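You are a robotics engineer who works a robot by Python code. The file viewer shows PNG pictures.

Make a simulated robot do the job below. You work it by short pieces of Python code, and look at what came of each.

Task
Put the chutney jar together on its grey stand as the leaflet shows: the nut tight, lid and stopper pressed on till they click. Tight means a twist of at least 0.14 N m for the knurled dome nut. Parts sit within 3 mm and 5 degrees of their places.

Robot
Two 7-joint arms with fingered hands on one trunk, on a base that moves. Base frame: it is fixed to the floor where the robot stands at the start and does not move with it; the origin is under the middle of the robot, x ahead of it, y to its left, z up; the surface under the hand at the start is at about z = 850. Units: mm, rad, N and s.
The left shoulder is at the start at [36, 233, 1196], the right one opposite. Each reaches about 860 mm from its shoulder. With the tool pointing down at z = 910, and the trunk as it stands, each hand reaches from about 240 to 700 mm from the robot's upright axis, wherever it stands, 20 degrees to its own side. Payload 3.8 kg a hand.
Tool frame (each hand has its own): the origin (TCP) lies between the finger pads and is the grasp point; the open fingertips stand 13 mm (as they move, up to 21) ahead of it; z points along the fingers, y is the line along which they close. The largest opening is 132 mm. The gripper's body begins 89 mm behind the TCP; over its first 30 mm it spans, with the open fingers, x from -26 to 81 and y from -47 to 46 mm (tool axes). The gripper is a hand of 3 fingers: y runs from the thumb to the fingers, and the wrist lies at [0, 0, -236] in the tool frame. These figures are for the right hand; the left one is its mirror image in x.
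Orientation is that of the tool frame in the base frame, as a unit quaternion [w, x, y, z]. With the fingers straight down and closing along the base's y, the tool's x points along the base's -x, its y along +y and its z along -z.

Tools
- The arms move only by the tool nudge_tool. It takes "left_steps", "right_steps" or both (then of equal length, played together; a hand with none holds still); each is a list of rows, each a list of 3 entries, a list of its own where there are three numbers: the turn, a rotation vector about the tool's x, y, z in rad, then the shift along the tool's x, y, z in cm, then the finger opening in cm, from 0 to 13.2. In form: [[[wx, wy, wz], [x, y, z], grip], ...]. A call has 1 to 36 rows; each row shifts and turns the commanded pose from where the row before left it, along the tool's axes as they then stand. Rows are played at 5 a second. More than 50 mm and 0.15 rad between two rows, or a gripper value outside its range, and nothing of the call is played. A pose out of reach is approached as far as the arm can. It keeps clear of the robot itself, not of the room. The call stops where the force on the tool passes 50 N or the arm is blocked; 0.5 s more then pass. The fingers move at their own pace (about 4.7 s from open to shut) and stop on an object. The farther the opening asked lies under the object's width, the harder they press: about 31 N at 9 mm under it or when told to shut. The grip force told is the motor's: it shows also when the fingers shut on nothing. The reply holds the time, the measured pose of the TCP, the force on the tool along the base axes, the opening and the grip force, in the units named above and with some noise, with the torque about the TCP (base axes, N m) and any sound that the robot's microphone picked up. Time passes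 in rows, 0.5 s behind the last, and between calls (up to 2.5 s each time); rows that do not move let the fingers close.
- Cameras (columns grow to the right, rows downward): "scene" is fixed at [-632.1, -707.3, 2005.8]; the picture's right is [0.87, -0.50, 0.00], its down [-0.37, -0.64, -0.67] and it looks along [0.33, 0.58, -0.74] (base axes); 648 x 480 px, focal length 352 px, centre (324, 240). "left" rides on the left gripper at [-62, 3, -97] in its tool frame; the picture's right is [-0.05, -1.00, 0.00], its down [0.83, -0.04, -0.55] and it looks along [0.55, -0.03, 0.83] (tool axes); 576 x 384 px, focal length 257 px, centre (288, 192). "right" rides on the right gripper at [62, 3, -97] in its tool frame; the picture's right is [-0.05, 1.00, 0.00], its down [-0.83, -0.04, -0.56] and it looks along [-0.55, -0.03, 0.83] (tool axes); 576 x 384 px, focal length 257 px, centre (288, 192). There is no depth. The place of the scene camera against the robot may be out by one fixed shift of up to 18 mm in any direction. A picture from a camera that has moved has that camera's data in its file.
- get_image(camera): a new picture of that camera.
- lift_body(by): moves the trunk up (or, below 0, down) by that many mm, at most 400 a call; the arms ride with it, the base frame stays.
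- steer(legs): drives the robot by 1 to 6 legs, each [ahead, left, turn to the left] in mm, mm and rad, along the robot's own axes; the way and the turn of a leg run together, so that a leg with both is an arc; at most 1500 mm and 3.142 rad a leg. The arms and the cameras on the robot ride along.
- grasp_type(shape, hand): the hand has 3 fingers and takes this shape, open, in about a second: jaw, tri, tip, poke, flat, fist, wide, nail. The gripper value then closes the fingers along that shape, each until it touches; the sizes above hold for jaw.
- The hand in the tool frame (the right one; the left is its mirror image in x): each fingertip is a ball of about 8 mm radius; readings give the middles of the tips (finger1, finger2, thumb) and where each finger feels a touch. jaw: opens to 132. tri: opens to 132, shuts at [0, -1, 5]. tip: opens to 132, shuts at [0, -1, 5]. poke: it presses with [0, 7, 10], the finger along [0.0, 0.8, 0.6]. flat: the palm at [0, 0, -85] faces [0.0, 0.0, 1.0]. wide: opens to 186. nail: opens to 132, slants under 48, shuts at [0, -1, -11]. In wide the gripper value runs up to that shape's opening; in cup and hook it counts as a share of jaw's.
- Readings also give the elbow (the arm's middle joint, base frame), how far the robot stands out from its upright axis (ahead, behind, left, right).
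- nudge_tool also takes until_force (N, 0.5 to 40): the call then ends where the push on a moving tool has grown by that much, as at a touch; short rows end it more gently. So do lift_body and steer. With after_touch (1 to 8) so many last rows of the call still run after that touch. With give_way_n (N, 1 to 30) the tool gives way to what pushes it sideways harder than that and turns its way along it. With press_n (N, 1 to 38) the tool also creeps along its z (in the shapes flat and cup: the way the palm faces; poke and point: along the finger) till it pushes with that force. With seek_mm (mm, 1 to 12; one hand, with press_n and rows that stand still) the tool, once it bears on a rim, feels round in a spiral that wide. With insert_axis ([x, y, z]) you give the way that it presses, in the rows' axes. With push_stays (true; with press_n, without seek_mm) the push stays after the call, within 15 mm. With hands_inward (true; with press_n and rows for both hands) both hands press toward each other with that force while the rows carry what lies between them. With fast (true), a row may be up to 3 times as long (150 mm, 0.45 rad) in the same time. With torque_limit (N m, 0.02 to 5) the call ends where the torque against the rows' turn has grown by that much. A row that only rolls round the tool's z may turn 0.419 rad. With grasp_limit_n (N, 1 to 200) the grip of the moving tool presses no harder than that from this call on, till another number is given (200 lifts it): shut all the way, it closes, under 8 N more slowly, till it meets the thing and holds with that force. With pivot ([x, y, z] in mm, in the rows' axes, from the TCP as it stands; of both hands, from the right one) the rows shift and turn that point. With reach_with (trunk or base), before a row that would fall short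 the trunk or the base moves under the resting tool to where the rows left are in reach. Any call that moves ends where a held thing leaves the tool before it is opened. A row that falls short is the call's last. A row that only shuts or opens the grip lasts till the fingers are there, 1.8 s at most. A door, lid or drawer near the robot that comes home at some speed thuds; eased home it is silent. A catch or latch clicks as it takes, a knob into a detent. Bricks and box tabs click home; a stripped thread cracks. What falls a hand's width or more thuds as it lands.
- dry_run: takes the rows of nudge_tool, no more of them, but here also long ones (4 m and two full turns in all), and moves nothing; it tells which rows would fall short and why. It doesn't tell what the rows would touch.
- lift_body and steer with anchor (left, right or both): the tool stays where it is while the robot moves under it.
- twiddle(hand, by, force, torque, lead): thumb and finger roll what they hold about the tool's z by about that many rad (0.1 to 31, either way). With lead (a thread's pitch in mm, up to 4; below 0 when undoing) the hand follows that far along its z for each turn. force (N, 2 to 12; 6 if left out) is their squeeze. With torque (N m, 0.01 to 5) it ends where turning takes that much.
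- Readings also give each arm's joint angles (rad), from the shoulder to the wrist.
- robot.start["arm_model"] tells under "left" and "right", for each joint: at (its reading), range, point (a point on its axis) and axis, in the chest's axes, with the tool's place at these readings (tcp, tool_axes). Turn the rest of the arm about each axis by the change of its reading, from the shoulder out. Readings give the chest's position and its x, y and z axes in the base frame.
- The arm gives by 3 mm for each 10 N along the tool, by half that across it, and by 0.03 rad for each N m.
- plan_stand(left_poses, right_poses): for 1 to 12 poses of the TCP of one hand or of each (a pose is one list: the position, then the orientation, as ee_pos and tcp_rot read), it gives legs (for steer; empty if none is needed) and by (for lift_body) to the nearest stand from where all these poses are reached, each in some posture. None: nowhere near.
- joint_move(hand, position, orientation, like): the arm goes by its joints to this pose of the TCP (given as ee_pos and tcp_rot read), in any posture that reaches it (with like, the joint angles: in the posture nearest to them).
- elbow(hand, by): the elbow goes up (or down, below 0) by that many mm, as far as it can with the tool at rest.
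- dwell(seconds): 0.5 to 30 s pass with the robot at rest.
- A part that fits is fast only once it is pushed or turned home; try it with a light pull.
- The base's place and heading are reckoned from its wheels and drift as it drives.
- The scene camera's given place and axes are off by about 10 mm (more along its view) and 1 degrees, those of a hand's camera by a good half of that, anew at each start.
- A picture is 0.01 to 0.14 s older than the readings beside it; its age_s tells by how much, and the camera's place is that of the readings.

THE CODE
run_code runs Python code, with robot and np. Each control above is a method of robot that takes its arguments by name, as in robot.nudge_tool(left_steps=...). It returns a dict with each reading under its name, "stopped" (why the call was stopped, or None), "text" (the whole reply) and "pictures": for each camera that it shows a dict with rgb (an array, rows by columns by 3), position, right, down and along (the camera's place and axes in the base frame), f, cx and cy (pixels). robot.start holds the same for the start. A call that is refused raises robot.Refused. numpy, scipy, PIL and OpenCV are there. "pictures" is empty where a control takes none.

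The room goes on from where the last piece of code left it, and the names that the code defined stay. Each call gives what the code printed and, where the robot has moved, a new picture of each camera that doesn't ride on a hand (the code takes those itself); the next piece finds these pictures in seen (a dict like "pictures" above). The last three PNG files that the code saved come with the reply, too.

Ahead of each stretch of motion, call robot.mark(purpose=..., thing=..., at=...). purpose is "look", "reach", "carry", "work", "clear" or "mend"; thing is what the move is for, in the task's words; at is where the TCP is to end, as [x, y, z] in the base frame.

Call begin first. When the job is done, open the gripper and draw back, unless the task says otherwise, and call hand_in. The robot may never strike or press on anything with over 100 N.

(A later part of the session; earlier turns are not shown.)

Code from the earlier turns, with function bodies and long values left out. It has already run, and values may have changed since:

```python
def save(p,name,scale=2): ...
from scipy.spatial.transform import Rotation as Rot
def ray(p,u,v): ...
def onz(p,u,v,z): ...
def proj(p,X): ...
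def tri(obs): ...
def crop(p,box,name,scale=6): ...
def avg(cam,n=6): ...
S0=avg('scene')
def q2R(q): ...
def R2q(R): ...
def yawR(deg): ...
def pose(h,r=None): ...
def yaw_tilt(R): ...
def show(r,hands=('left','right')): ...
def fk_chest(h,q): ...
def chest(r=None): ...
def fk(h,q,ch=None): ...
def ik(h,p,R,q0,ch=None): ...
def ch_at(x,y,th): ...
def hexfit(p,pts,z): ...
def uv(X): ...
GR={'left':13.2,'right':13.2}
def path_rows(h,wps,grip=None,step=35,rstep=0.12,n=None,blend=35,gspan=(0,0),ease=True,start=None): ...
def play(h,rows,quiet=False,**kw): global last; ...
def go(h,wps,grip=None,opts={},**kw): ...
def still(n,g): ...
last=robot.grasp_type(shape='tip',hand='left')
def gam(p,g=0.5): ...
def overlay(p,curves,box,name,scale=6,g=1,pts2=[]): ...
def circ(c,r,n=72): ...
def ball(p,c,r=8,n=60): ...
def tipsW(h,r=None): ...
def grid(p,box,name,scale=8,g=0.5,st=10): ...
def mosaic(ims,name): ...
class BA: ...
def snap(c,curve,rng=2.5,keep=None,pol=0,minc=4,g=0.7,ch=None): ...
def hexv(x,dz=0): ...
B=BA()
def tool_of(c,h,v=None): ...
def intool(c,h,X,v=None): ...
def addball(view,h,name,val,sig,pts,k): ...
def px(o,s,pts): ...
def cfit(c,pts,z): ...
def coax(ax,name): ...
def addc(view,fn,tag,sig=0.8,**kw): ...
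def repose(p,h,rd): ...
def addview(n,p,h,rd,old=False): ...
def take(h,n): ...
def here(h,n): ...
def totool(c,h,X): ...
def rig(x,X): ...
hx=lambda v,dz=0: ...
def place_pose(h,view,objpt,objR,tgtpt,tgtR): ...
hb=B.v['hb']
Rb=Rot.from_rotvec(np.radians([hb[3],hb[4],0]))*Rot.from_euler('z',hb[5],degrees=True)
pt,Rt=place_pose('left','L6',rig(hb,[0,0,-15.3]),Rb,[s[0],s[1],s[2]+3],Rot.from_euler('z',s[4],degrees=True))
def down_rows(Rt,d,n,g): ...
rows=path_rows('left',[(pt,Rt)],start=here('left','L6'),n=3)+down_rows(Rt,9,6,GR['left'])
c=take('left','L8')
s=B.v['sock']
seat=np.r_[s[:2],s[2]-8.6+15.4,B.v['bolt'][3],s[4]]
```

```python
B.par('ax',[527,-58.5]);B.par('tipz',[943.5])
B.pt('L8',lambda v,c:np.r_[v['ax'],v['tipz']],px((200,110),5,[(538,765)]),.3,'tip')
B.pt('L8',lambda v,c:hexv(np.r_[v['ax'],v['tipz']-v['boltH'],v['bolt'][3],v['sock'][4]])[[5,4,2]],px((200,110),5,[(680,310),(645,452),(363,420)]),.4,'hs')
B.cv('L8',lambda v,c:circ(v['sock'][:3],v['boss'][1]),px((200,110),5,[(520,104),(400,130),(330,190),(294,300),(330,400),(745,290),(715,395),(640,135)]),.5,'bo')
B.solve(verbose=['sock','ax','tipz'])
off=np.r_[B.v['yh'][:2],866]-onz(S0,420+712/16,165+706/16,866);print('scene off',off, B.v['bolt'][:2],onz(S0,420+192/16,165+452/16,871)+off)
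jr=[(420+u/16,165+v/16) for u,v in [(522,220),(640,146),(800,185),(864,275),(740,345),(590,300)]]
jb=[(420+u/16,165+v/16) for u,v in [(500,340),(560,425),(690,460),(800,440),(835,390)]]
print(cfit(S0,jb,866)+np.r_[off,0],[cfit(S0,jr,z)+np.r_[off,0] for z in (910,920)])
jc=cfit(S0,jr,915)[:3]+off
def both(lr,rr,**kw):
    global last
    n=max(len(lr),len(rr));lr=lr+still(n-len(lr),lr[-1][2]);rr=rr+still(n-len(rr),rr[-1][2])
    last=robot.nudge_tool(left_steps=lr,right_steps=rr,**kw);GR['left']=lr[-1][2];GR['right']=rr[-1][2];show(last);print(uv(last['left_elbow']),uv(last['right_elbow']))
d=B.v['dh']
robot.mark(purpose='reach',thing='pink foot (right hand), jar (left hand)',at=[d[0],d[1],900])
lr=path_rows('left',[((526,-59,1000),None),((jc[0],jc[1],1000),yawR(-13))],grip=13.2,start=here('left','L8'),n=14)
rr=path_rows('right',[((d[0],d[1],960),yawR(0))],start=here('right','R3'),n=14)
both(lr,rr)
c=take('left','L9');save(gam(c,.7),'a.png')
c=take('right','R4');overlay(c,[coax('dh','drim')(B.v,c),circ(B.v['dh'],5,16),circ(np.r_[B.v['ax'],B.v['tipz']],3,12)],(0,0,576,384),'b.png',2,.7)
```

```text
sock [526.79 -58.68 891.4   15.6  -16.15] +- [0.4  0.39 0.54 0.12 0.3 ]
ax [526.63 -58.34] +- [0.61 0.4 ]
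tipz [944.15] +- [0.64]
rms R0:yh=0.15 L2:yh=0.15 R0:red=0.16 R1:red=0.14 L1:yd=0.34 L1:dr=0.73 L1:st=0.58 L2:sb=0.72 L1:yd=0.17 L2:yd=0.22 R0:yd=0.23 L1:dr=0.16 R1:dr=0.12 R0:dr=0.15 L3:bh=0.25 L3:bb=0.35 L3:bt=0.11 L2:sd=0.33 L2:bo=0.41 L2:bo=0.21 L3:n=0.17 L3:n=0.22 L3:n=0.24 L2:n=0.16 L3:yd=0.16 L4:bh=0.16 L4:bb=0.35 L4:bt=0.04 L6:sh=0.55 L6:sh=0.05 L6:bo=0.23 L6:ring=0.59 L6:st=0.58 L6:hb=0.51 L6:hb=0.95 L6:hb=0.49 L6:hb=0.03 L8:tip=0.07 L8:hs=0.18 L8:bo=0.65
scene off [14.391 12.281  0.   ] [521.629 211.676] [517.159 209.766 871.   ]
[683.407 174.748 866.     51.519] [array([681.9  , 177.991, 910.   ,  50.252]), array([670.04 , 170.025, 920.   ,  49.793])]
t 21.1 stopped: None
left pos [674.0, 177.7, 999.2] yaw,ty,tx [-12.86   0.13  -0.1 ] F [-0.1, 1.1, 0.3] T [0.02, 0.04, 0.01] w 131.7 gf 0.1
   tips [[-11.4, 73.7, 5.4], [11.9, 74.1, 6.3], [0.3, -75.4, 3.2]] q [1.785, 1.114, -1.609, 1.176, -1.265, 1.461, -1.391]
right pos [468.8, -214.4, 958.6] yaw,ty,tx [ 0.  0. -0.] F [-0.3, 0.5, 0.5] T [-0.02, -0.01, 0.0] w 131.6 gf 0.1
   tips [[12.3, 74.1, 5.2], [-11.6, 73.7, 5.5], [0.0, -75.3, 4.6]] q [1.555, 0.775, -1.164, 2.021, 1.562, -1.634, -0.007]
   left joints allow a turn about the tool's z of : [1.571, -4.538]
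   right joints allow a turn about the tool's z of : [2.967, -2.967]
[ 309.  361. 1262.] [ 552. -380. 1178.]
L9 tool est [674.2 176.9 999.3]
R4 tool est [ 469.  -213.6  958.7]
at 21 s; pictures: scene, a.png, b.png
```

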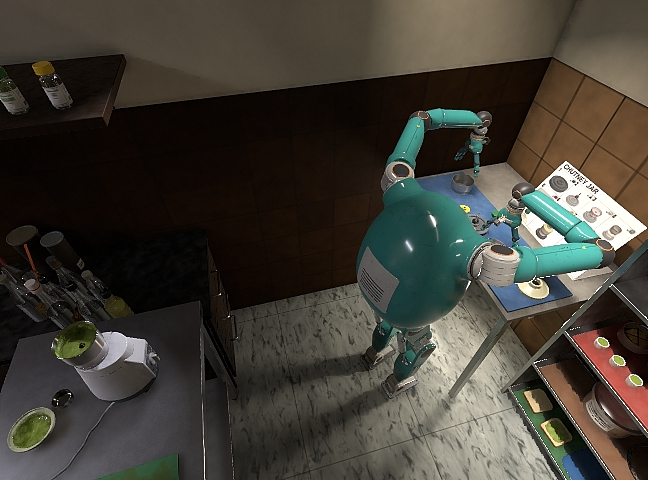

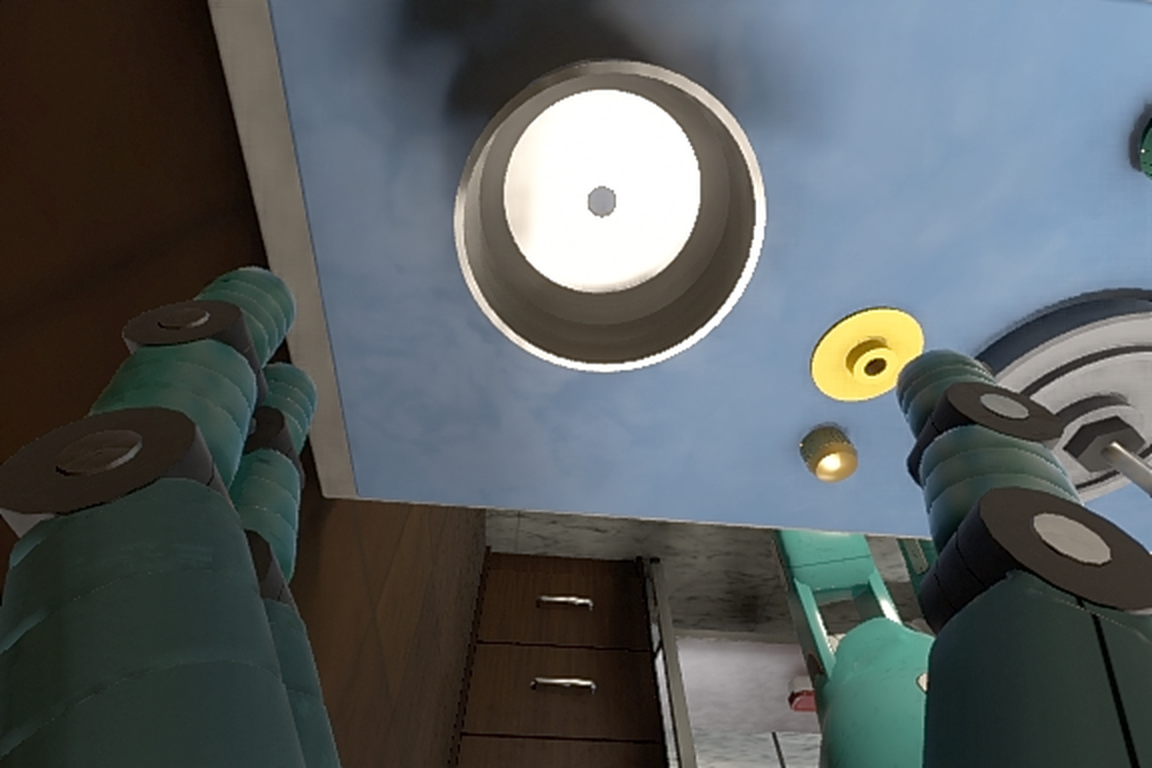

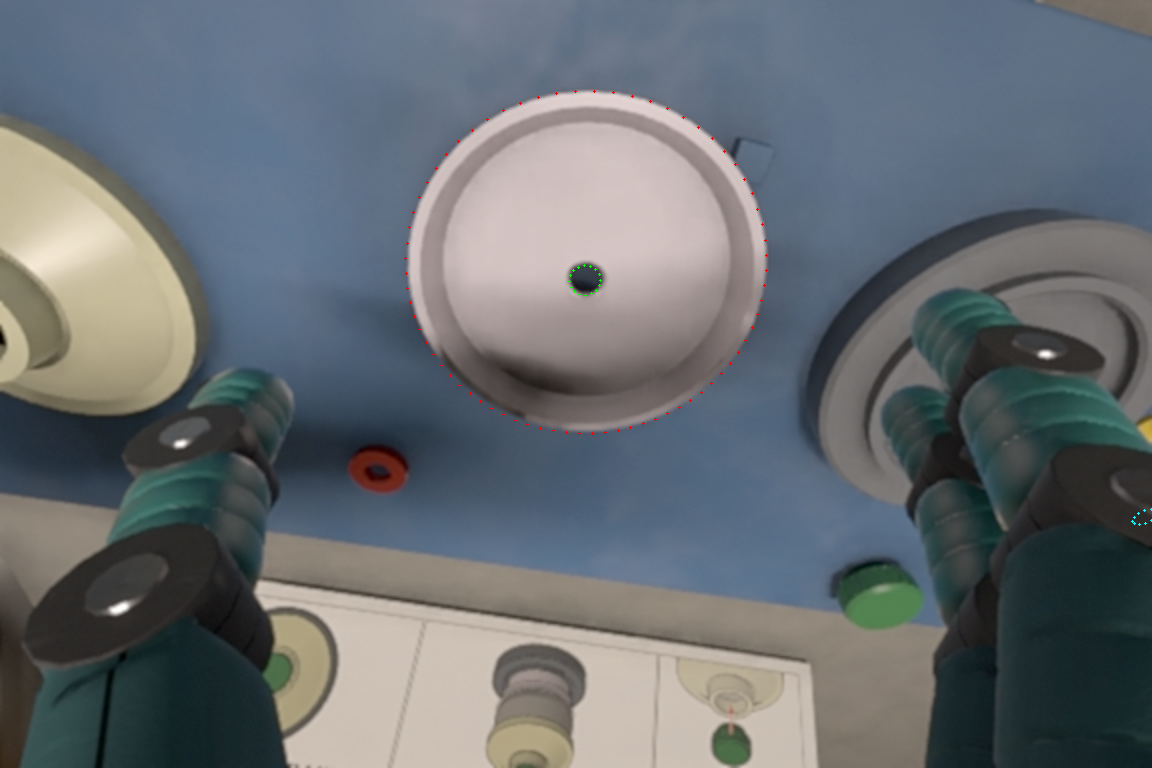

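```python
addc('R4',coax('dh','drim'),'dr',1.0,rng=3,pol=-1)
B.par('dhr',[5.5]);addc('R4',lambda v,c:circ(v['dh'],v['dhr'][0],24),'dh',0.8,rng=3,pol=1)
addc('L9',coax('yh','ydisc'),'yd',1.0,rng=2,pol=-1,ch=[1,0,0])
B.pt('L9',lambda v,c:v['yh'],[(875.5/2,367/2)],.4,'yh')
B.par('jar',[683,170]);B.par('jrim',[915,50]);B.par('jfl',[867,36]);B.par('jh',[867,5.5])
B.cv('L9',coax('jar','jrim'),px((0,0),2,[(454,225),(766,215),(610,372),(620,60),(500,112),(720,325)]),1,'jr')
B.cv('L9',coax('jar','jfl'),px((0,0),2,[(504,195),(701,190),(605,89),(600,293)]),1,'jr')
B.par('jfl',[867,36],[1,100])
B.solve(verbose=False)
addc('L9',coax('jar','jrim'),'jr',1.0,rng=2,pol=-1,ch=[1,0,-0.7]);addc('L9',coax('jar','jfl'),'jf',1.0,rng=2,pol=-1)
addc('L9',lambda v,c:circ(np.r_[v['jar'],v['jfl'][0]],v['jh'][1],24),'jh',1.0,rng=2,pol=1)
B.par('redr',[11]);addc('R4',lambda v,c:circ(v['red'],v['redr'][0],36),'red',1.0,rng=3,pol=-1,ch=[1,0,0]);addc('R1',lambda v,c:circ(v['red'],v['redr'][0],36),'red',1.0,rng=3,pol=-1,ch=[1,0,0])
B.solve(verbose=['m_left','m_right','dh','drim','dhr','jar','jrim','jfl','jh','red','redr','yh','ydisc','zm','ax','tipz'])
d=B.v['dh']
cs=[circ([d[0],d[1],z],r) for z,r in [(B.v['drim'][0],53.6),(890,53.6),(864,45),(864,49)]]
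overlay(B.cam('L1'),cs,(500,65,576,165),'a.png',9,.6)
overlay(B.cam('L6'),cs,(456,90,576,290),'b.png',5,.6)
```

```text
m_left [-7.599 -2.128  5.269  0.002  0.003 -0.003  0.   ] +- [0.308 0.245 0.364 0.002 0.001 0.001 0.001]
m_right [-1.791 -5.52   7.659  0.009 -0.006 -0.     0.   ] +- [0.449 0.355 0.384 0.003 0.002 0.002 0.001]
zm [863.5] +- [0.82]
dh [ 469.59 -213.47  889.04] +- [0.46 0.39 0.63]
yh [577.72  48.37 873.96] +- [0.34 0.41 0.66]
red [ 568.51 -315.02  868.97] +- [0.96 0.63 1.18]
ydisc [865.    27.33] +- [0.6  0.08]
drim [900.52  53.55] +- [0.52 0.14]
ax [526.73 -58.07] +- [0.6  0.38]
tipz [943.99] +- [0.64]
dhr [5.36] +- [0.11]
jar [677.73 171.11] +- [0.52 0.45]
jrim [918.95  52.13] +- [0.95 0.31]
jfl [867.    41.37] +- [1.   0.23]
jh [867.     6.29] +- [1000.      0.18]
redr [13.68] +- [0.21]
rms L1:dr=0.15 R1:dr=0.11 R0:dr=0.19 L3:bh=0.25 L3:bb=0.35 L3:bt=0.10 L2:sd=0.34 L2:bo=0.41 L2:bo=0.21 L3:n=0.17 L3:n=0.22 L3:n=0.24 L2:n=0.16 L3:yd=0.17 L4:bh=0.16 L4:bb=0.35 L4:bt=0.06 L6:sh=0.56 L6:sh=0.05 L6:bo=0.23 L6:ring=0.58 L6:st=0.58 L6:hb=0.52 L6:hb=0.96 L6:hb=0.48 L6:hb=0.02 L8:tip=0.06 L8:hs=0.18 L8:bo=0.65 R4:dr=0.16 R4:dh=0.34 L9:yd=0.22 L9:yh=0.08 L9:jr=0.51 L9:jr=0.23 L9:jr=0.13 L9:jf=0.16 L9:jh=0.21 R4:red=0.23 R1:red=0.13
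at 21 s; pictures: a.png, b.png
```

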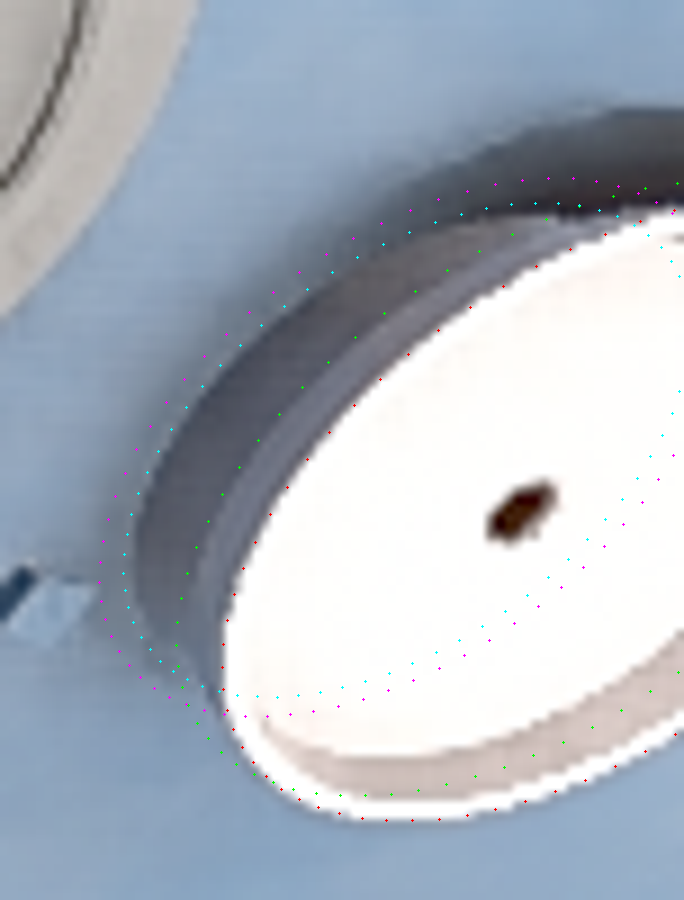

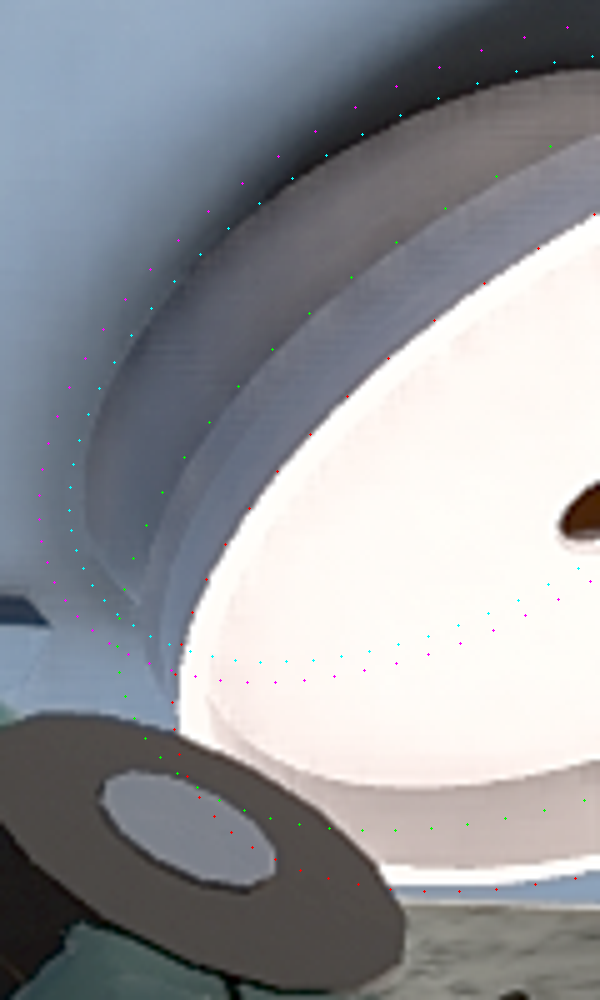

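```python
d=B.v['dh']
robot.mark(purpose='reach',thing='pink foot',at=[d[0],d[1],897])
rows=path_rows('right',[((d[0],d[1],897),yawR(0))],grip=11.8,start=here('right','R4'),step=22)
play('right',rows)
play('right',still(2,9.0),grasp_limit_n=12)
c=take('right','R5');overlay(c,[coax('dh','drim')(B.v,c),circ(B.v['dh'],5.4,16)],(0,0,576,384),'a.png',2,.7)
```

```text
t 22.3 stopped: None
right pos [469.8, -213.3, 896.6] yaw,ty,tx [ 0.  0. -0.] F [0.3, -0.8, -0.6] T [-0.01, -0.01, 0.01] w 116.9 gf 0.1
   tips [[11.9, 60.6, 7.5], [-12.1, 61.4, 8.2], [-0.2, -58.8, 7.4]] q [1.454, 0.742, -1.246, 2.004, 1.421, -1.56, -0.021]
   right joints allow a turn about the tool's z of : [3.142, -2.967]
   elbow uv [ 552. -381. 1139.]
t 23.7 stopped: None
right pos [469.8, -213.4, 896.8] yaw,ty,tx [ 0.  0. -0.] F [-0.7, -0.1, -0.3] T [-0.01, 0.03, 0.0] w 94.1 gf 12.0
   tips [[12.2, 54.4, 5.2], [-12.6, 53.8, 4.7], [0.5, -57.4, 4.0]] q [1.454, 0.742, -1.246, 2.005, 1.421, -1.56, -0.021]
   left_mean force : [0.09, 0.11, 0.12]
   right_mean force : [-0.07, -0.15, 0.03]
   right_touch : [[10.9, 49.7, 1.3], [-10.5, 50.0, 1.5], [-0.1, -52.5, -4.1]]
   right joints allow a turn about the tool's z of : [3.142, -2.967]
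   elbow uv [ 552. -381. 1139.]
R5 tool est [ 469.3 -213.5  896.5]
at 24 s; pictures: scene, a.png
```

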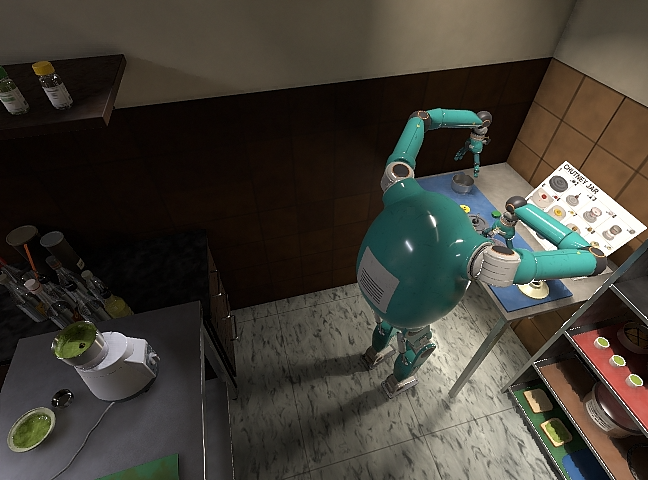

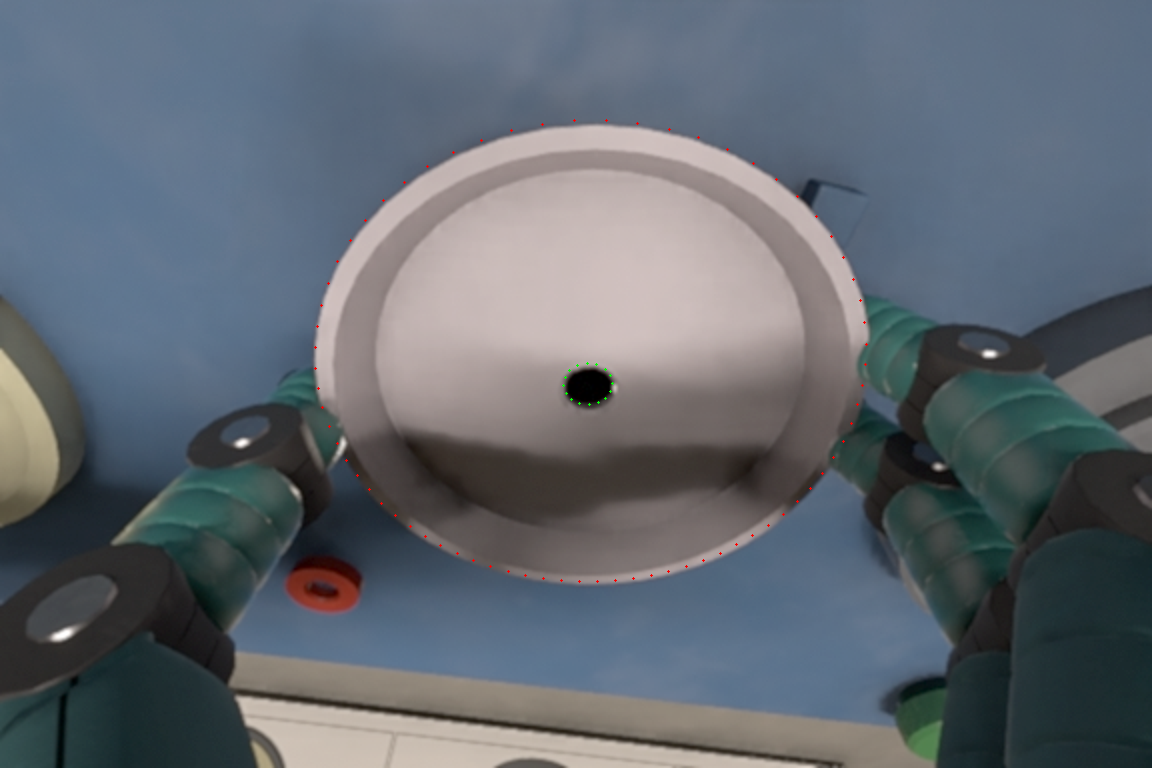

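```python
AX=np.array([526.7,-58.4])
robot.mark(purpose='carry',thing='pink foot',at=[AX[0],AX[1],916])
p,_=here('right','R5')
go('right',[((p[0],p[1],975),None),((505,-118,990),None),((AX[0],AX[1],987),yawR(0))],start=here('right','R5'),step=30)
c=take('right','R6')
def held(name,z,r,n=72): return lambda v,c:rig(np.r_[v[name][:5],0],circ([0,0,z],r,n))
o=tool_of(c,'right')[0]
B.par('hf',[o[0],o[1],o[2]-7.5,0,0],[5,5,5,5,5])
overlay(c,[held('hf',11.5,53.55)(B.v,c),held('hf',0,5.4,16)(B.v,c),coax('sock','stop_')(B.v,c),circ(np.r_[AX,863.5],65.5),coax('yh','ydisc')(B.v,c)],(0,0,576,384),'a.png',2,.7)
```

```text
t 26.4 stopped: None
right pos [528.4, -60.3, 988.0] yaw,ty,tx [ 0.    0.   -0.11] F [-0.5, -0.2, -1.6] T [0.02, 0.02, -0.01] w 94.6 gf 11.9
   tips [[11.8, 55.0, 5.2], [-12.0, 56.1, 5.2], [0.5, -57.4, 4.0]] q [1.768, 0.309, -1.182, 1.377, 1.566, -1.667, -0.143]
   right_touch : [[11.5, 50.0, 1.0], [-10.4, 50.4, 0.2], [0.2, -52.5, -4.0]]
   right joints allow a turn about the tool's z of : [3.142, -2.793]
   elbow uv [ 531. -216. 1197.]
R6 tool est [528.4 -59.7 988.5]
at 26 s; pictures: scene, a.png
```

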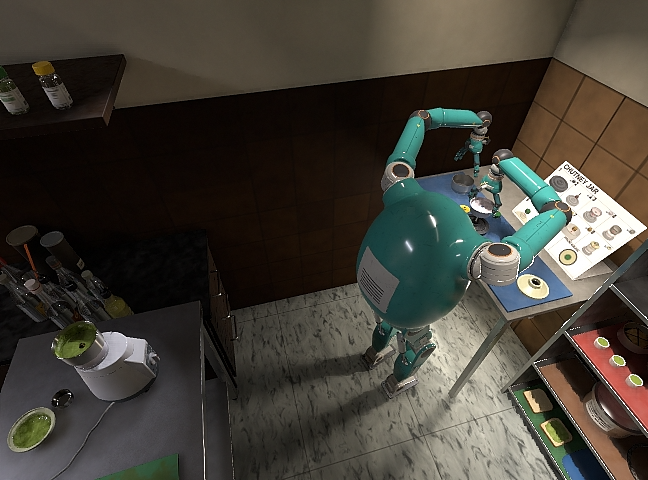

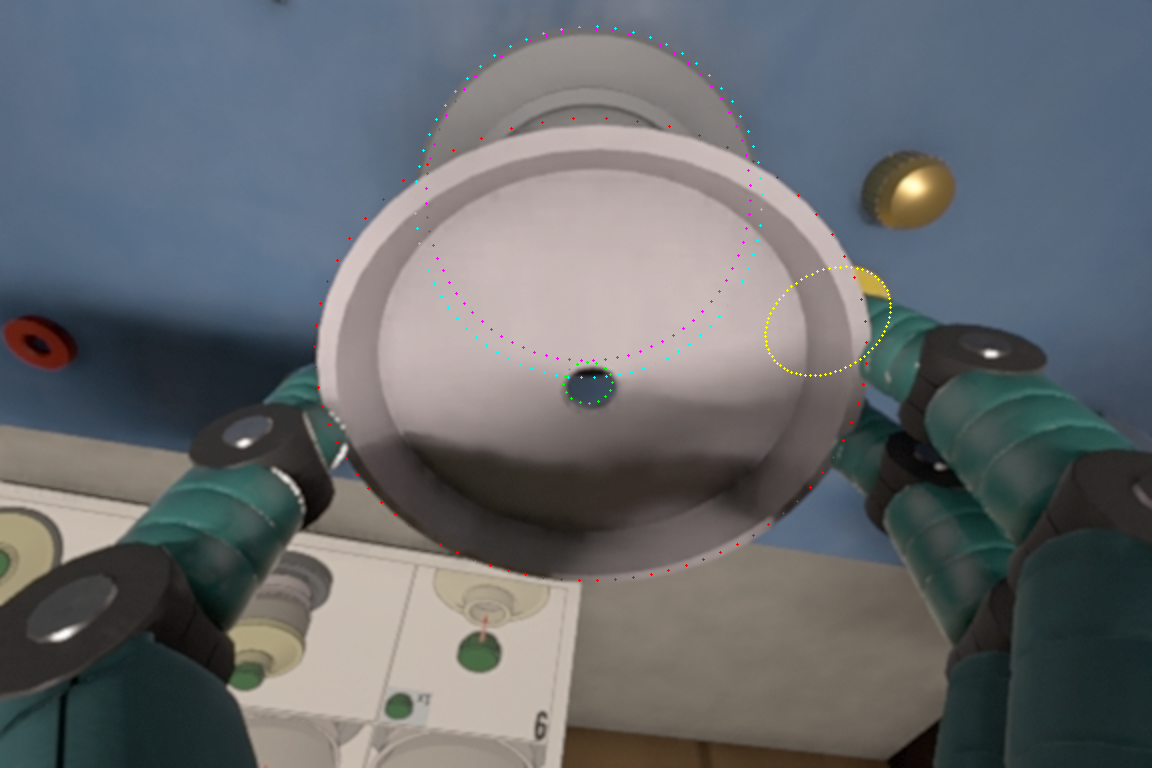

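```python
for n in B.views: B.pri['view_'+n]=(np.zeros(6),np.array([1,1,.8,.001,.001,.001]))
def addview(n,p,h,rd,old=False):
    B.views[n]=(repose(p,h,rd),h,old,rd);B.par('view_'+n,np.zeros(6),[1,1,.8,.001,.001,.001])
U1=addc('R6',coax('sock','stop_'),'st',1.0,rng=6,pol=-1,ch=[1,0,-0.7],keep=lambda q,n:q[1]<72)
B.cv('R6',coax('sock','ring'),px((0,0),2,[(590,88),(530,100),(650,101)]),.6,'ring')
U2=addc('R6',lambda v,c:circ(v['red'],v['redr'][0],36),'red',1.0,rng=8,pol=-1,ch=[1,0,-.5],keep=lambda q,n:n[0]<0.2 and n[1]>-0.2)
U3=addc('R5',lambda v,c:circ(v['red'],v['redr'][0],36),'red',1.0,rng=5,pol=-1,ch=[1,0,-.5],keep=lambda q,n:n[1]>0.1)
U4=addc('R6',coax('yh','ydisc'),'yd',1.0,rng=4,pol=-1,ch=[1,0,-.5],keep=lambda q,n:q[0]>433 and q[1]<146)
B.solve(verbose=['m_right','sock','stop_','ring','view_R6','view_R5','view_R4','red'])
addc('R6',lambda v,c:held('hf',v['drim'][0]-v['dh'][2],v['drim'][1])(v,c),'hf',1.0,rng=5,pol=-1)
addc('R6',held('hf',0,5.4,24),'hh',1.0,rng=4,pol=1)
B.solve(free=['hf'],views=['R6'],verbose=['hf'])
c=B.cam('R6');print(tool_of(c,'right')[0],totool(c,'right',B.v['hf'][:3]))
overlay(c,[held('hf',11.5,53.55)(B.v,c),held('hf',0,5.4,16)(B.v,c),coax('sock','stop_')(B.v,c),coax('sock','ring')(B.v,c),coax('yh','ydisc')(B.v,c),circ(np.r_[B.v['nut'],863.5],13,24),circ(B.v['red'],13.7,24)],(0,0,576,384),'a.png',2,.7)
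cl=take('left','L10');overlay(cl,[held('hf',11.5,53.55)(B.v,c),held('hf',-25.5,43.5)(B.v,c),circ(np.r_[AX,944],3,10)],(400,120,576,384),'b.png',4,.7)
```

```text
m_right [-1.73  -5.508  7.689  0.009 -0.006  0.001  0.   ] +- [0.485 0.388 0.385 0.003 0.003 0.002 0.001]
sock [526.87 -58.31 891.33  15.57 -16.1 ] +- [0.46 0.45 0.56 0.12 0.3 ]
red [ 568.35 -314.95  868.96] +- [0.96 0.73 0.96]
stop_ [878.88  65.34] +- [0.73 0.28]
ring [885.22  49.39] +- [1.31 0.22]
view_R4 [ 0.07 -0.19  0.79  0.   -0.   -0.  ] +- [0.49 0.49 0.47 0.   0.   0.  ]
view_R5 [ 0.1  -0.26  0.37 -0.   -0.   -0.  ] +- [0.82 0.67 0.61 0.   0.   0.  ]
view_R6 [ 0.4   0.45  0.09  0.   -0.   -0.  ] +- [0.5  0.5  0.55 0.   0.   0.  ]
rms L3:bt=0.08 L2:sd=0.34 L2:bo=0.42 L2:bo=0.21 L3:n=0.17 L3:n=0.22 L3:n=0.24 L2:n=0.18 L3:yd=0.16 L4:bh=0.17 L4:bb=0.34 L4:bt=0.06 L6:sh=0.55 L6:sh=0.07 L6:bo=0.27 L6:ring=0.59 L6:st=0.68 L6:hb=0.54 L6:hb=0.95 L6:hb=0.46 L6:hb=0.01 L8:tip=0.06 L8:hs=0.18 L8:bo=0.62 R4:dr=0.16 R4:dh=0.33 L9:yd=0.21 L9:yh=0.05 L9:jr=0.52 L9:jr=0.23 L9:jr=0.13 L9:jf=0.16 L9:jh=0.21 R4:red=0.24 R1:red=0.18 R6:st=1.24 R6:ring=0.48 R6:red=0.20 R5:red=0.23 R6:yd=0.30
hf [529.59 -58.47 981.85  -1.55   0.11] +- [0.11 0.1  0.18 0.39 0.29]
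rms R6:st=1.24 R6:ring=0.48 R6:red=0.20 R6:yd=0.30 R6:hf=2.54 R6:hh=0.43
[528.765 -59.218 988.641] [-0.822  0.758  6.785]
L10 tool est [674.5 176.8 999.4]
at 26 s; pictures: a.png, b.png
```

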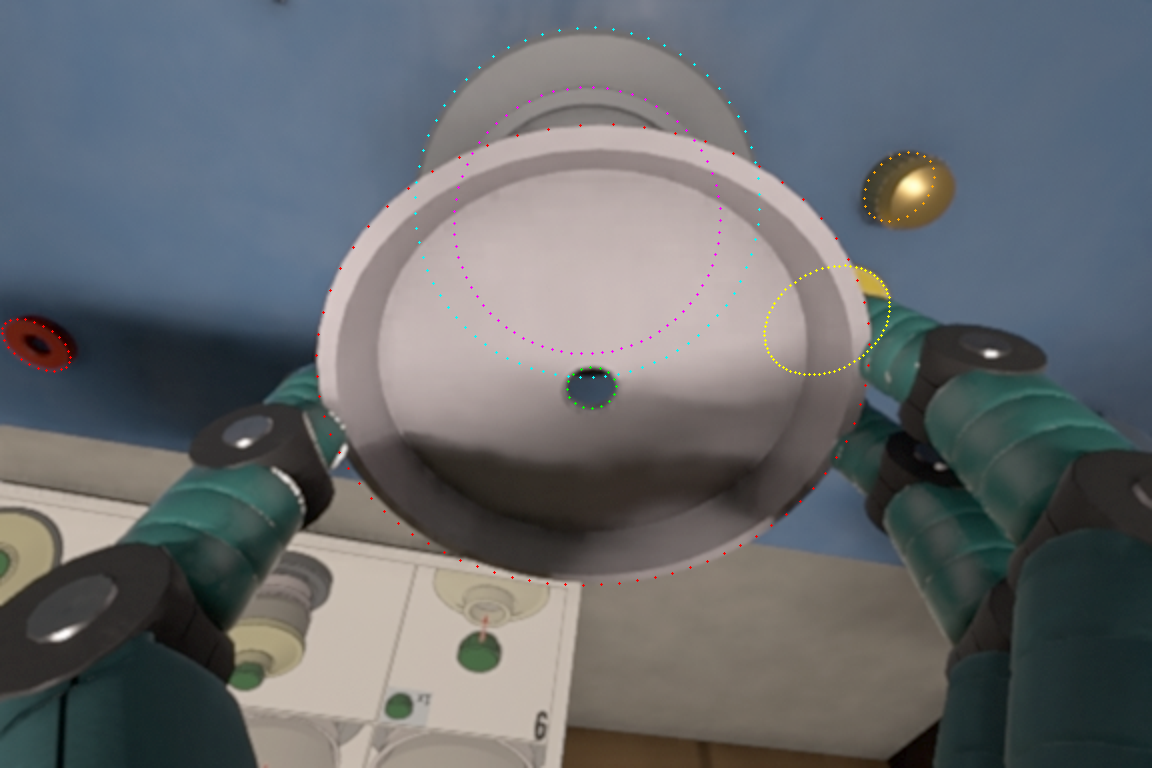

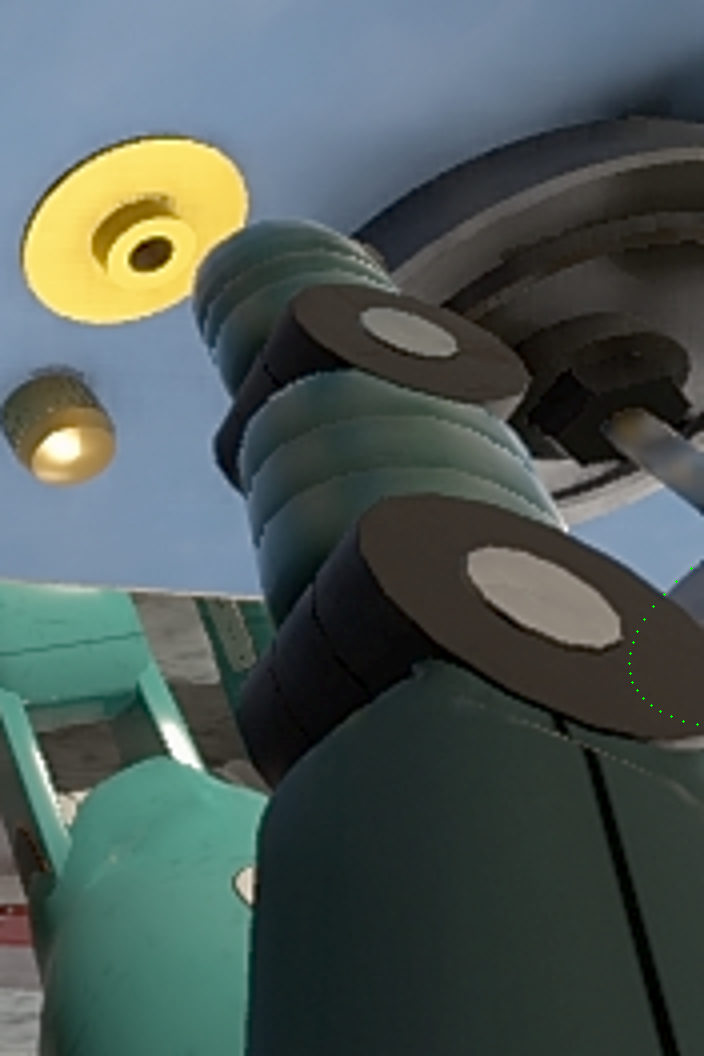

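```python
B.obs=[o for o in B.obs if not(o[1]=='R6' and o[5] in('st','hf','hh'))]
p,Rr=here('right','R6');t=p+[AX[0]-529.6,AX[1]+58.6,-16]
rows=path_rows('right',[(t,yawR(0))],start=(p,Rr),n=4,ease=False)+down_rows(yawR(0),52,12,GR['right'])+down_rows(yawR(0),10,5,GR['right'])
play('right',rows,until_force=4)
c=take('right','R7');overlay(c,[circ(np.r_[AX,944],2.8,10)],(0,0,576,384),'a.png',2,.7)
```

```text
t 30.6 stopped: stopped in row 19 (right hand): the force on the tool changed by as much as was asked; the commanded pose now lies on the row's line, as far along as the tool got
right pos [525.7, -58.6, 919.7] yaw,ty,tx [ 0.  0. -0.] F [0.7, -1.4, -0.4] T [-0.03, -0.02, -0.03] w 94.6 gf 11.5
   tips [[11.8, 55.0, 5.2], [-12.0, 56.1, 5.2], [0.5, -57.4, 4.0]] q [1.67, 0.281, -1.265, 1.386, 1.482, -1.566, -0.136]
   right_touch : [[11.2, 49.1, 1.2], [-9.8, 49.8, 0.4], [0.2, -51.6, -5.6]]
   right joints allow a turn about the tool's z of : [3.142, -2.793]
   stopped in row 19 (right hand) : the force on the tool changed by as much as was asked; the commanded pose now lies on the row's line, as far along as the tool got
   elbow uv [ 532. -218. 1158.]
R7 tool est [526.  -58.4 918.8]
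at 31 s; pictures: scene, a.png
```

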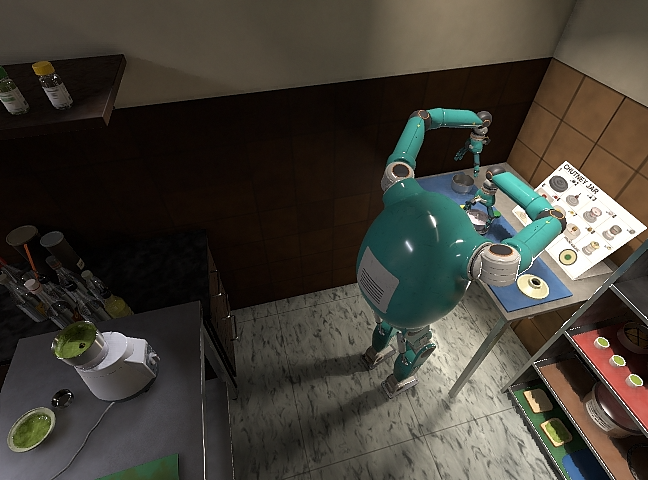

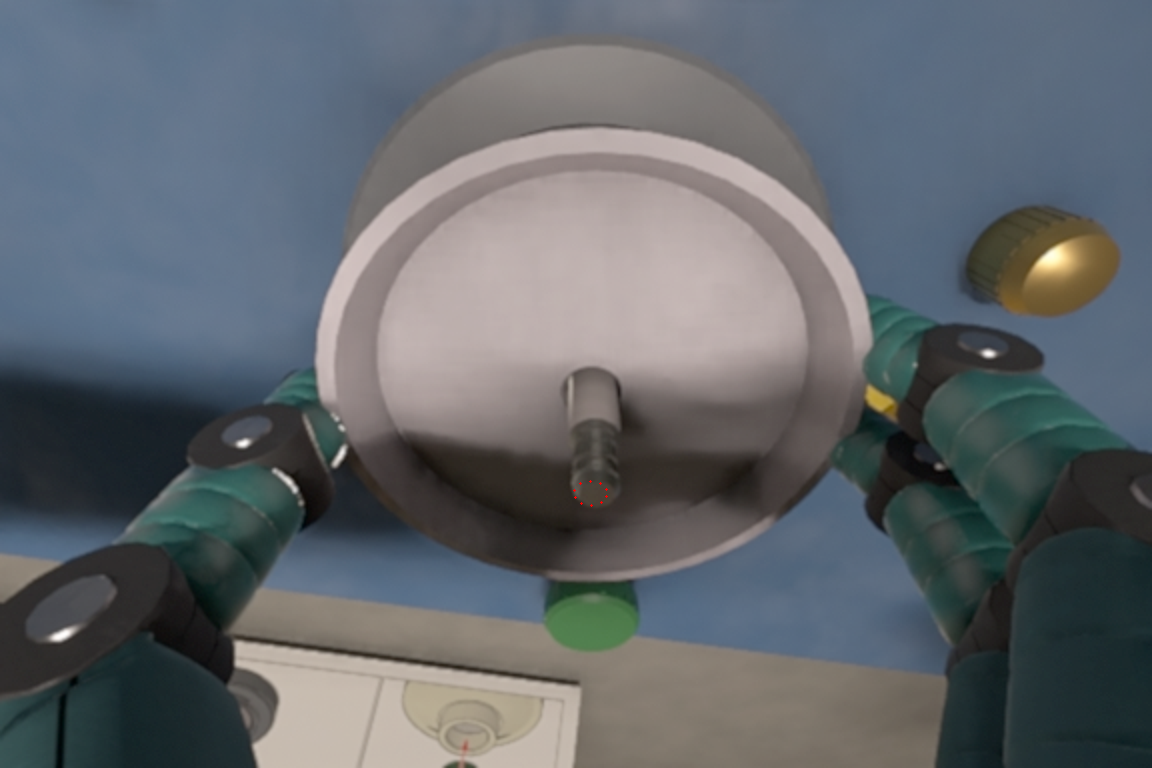

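```python
cl=take('left','L11')
overlay(cl,[circ(np.r_[AX,886],49.4),circ(np.r_[AX,886],44),circ(np.r_[AX,923],53.5)],(480,135,576,260),'a.png',8,.5)
grid(B.cam('L9'),(480,135,576,260),'b.png',8,.6)
c6=B.cam('L6');overlay(c6,[circ(np.r_[AX,886],49.4),circ(np.r_[AX,886],45),circ(np.r_[AX,882.7],45),circ(np.r_[AX,882.7],21.4)],(170,20,430,240),'c.png',5,.6)
```

```text
L11 tool est [674.5 176.4 999.4]
at 31 s; pictures: a.png, b.png, c.png
```

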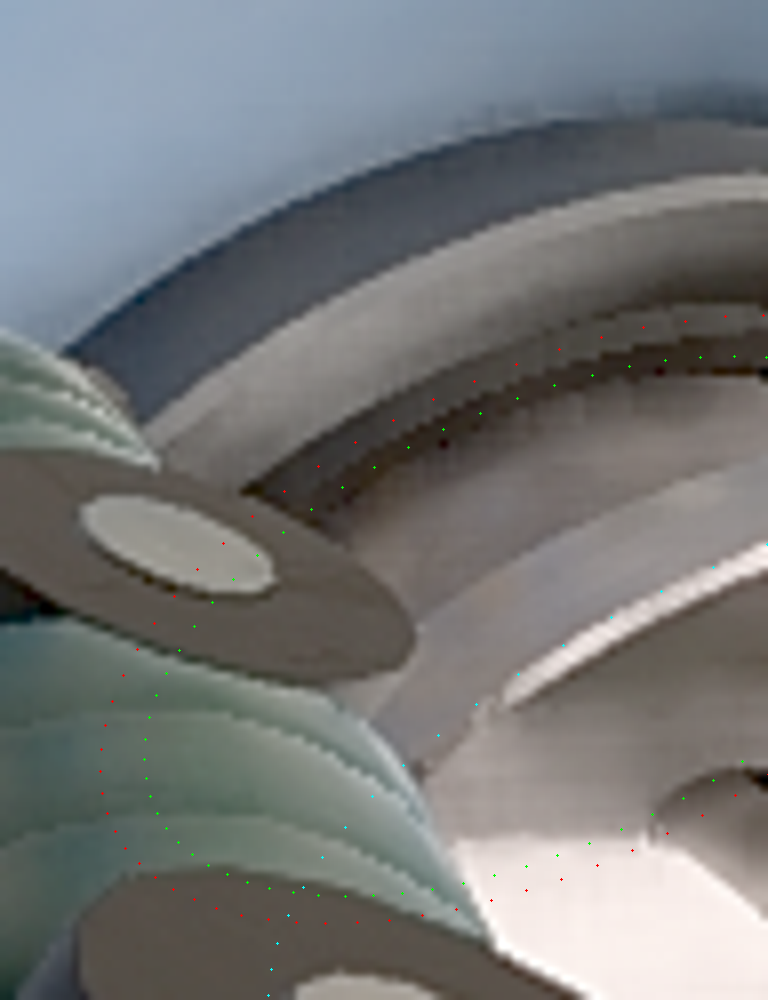

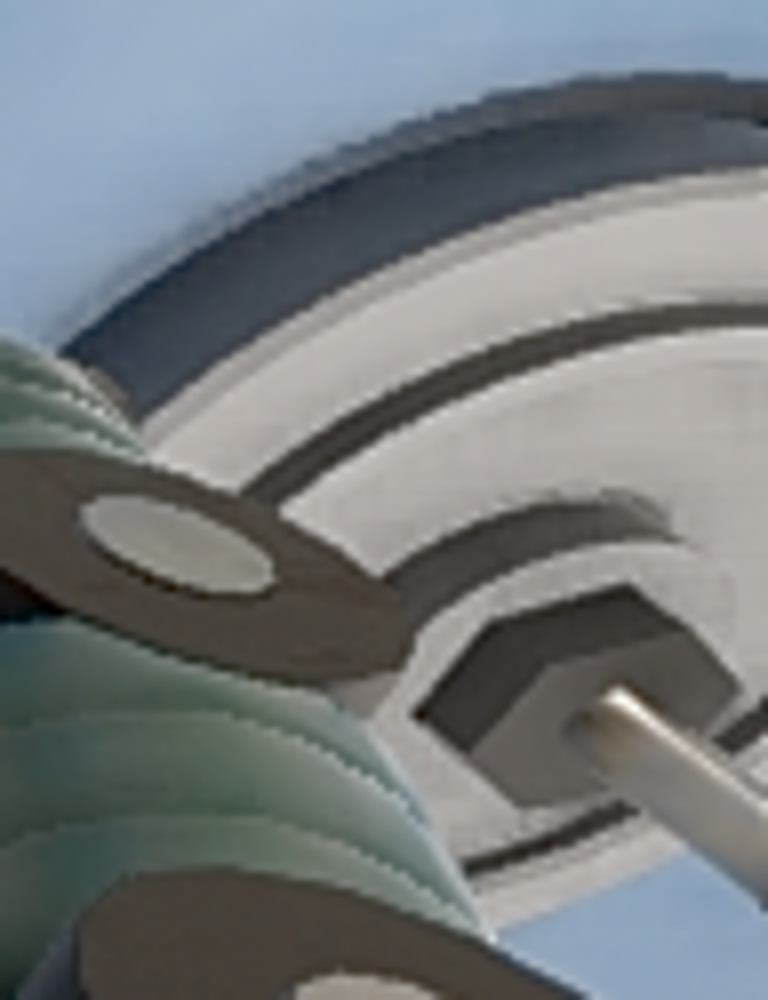

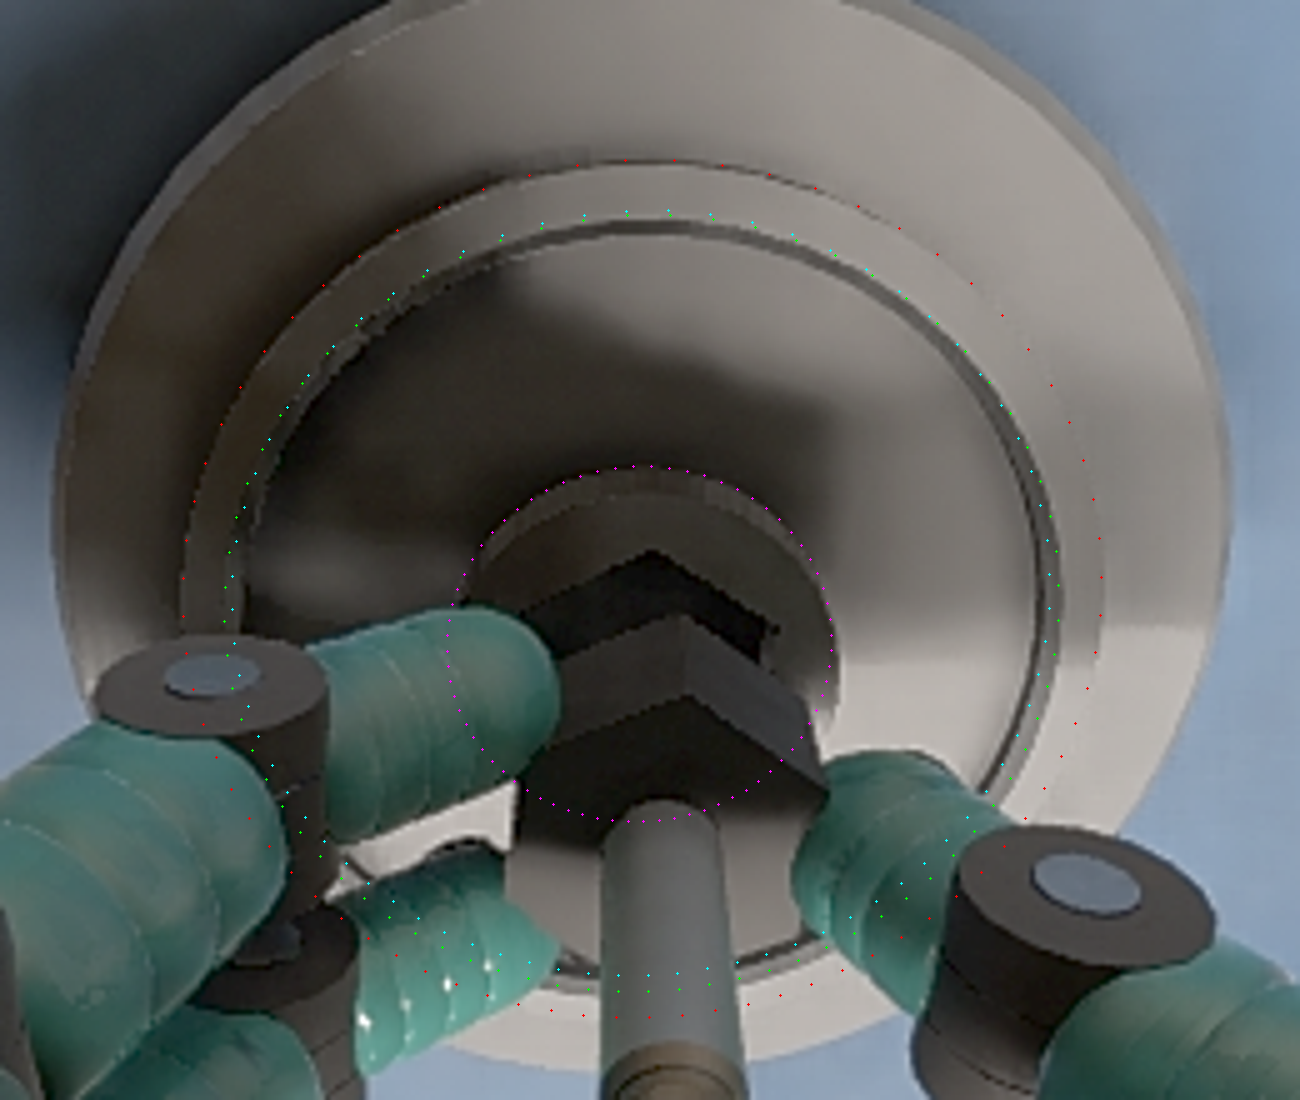

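```python
robot.mark(purpose='work',thing='pink foot',at=[AX[0],AX[1],915.5])
play('right',still(5,GR['right']),press_n=6)
c=take('right','R8');overlay(c,[circ(np.r_[AX,944],2.8,10)],(140,0,460,330),'a.png',3,.7)
cl=take('left','L12')
overlay(cl,[circ(np.r_[AX,886],49.4),circ(np.r_[AX,886],44),circ(np.r_[AX,923],53.5)],(480,135,576,260),'b.png',8,.5)
```

```text
t 31.8 stopped: None
right pos [526.9, -58.7, 917.7] yaw,ty,tx [-0.23 -0.11  0.11] F [3.8, -2.1, 6.1] T [0.05, -0.02, 0.0] w 94.3 gf 12.2
   tips [[12.3, 54.8, 4.2], [-11.9, 54.5, 5.0], [0.5, -57.4, 4.0]] q [1.667, 0.279, -1.267, 1.384, 1.477, -1.562, -0.138]
   left_mean force : [-0.04, 0.11, 0.13]
   right_mean force : [3.01, -2.12, 3.83]
   right_touch : [[11.5, 48.2, 1.7], [-9.9, 50.1, 0.3], [0.2, -53.0, -5.6]]
   right joints allow a turn about the tool's z of : [3.142, -2.793]
   elbow uv [ 532. -216. 1159.]
R8 tool est [526.5 -58.5 917.5]
L12 tool est [674.6 176.8 999. ]
at 32 s; pictures: scene, a.png, b.png
```

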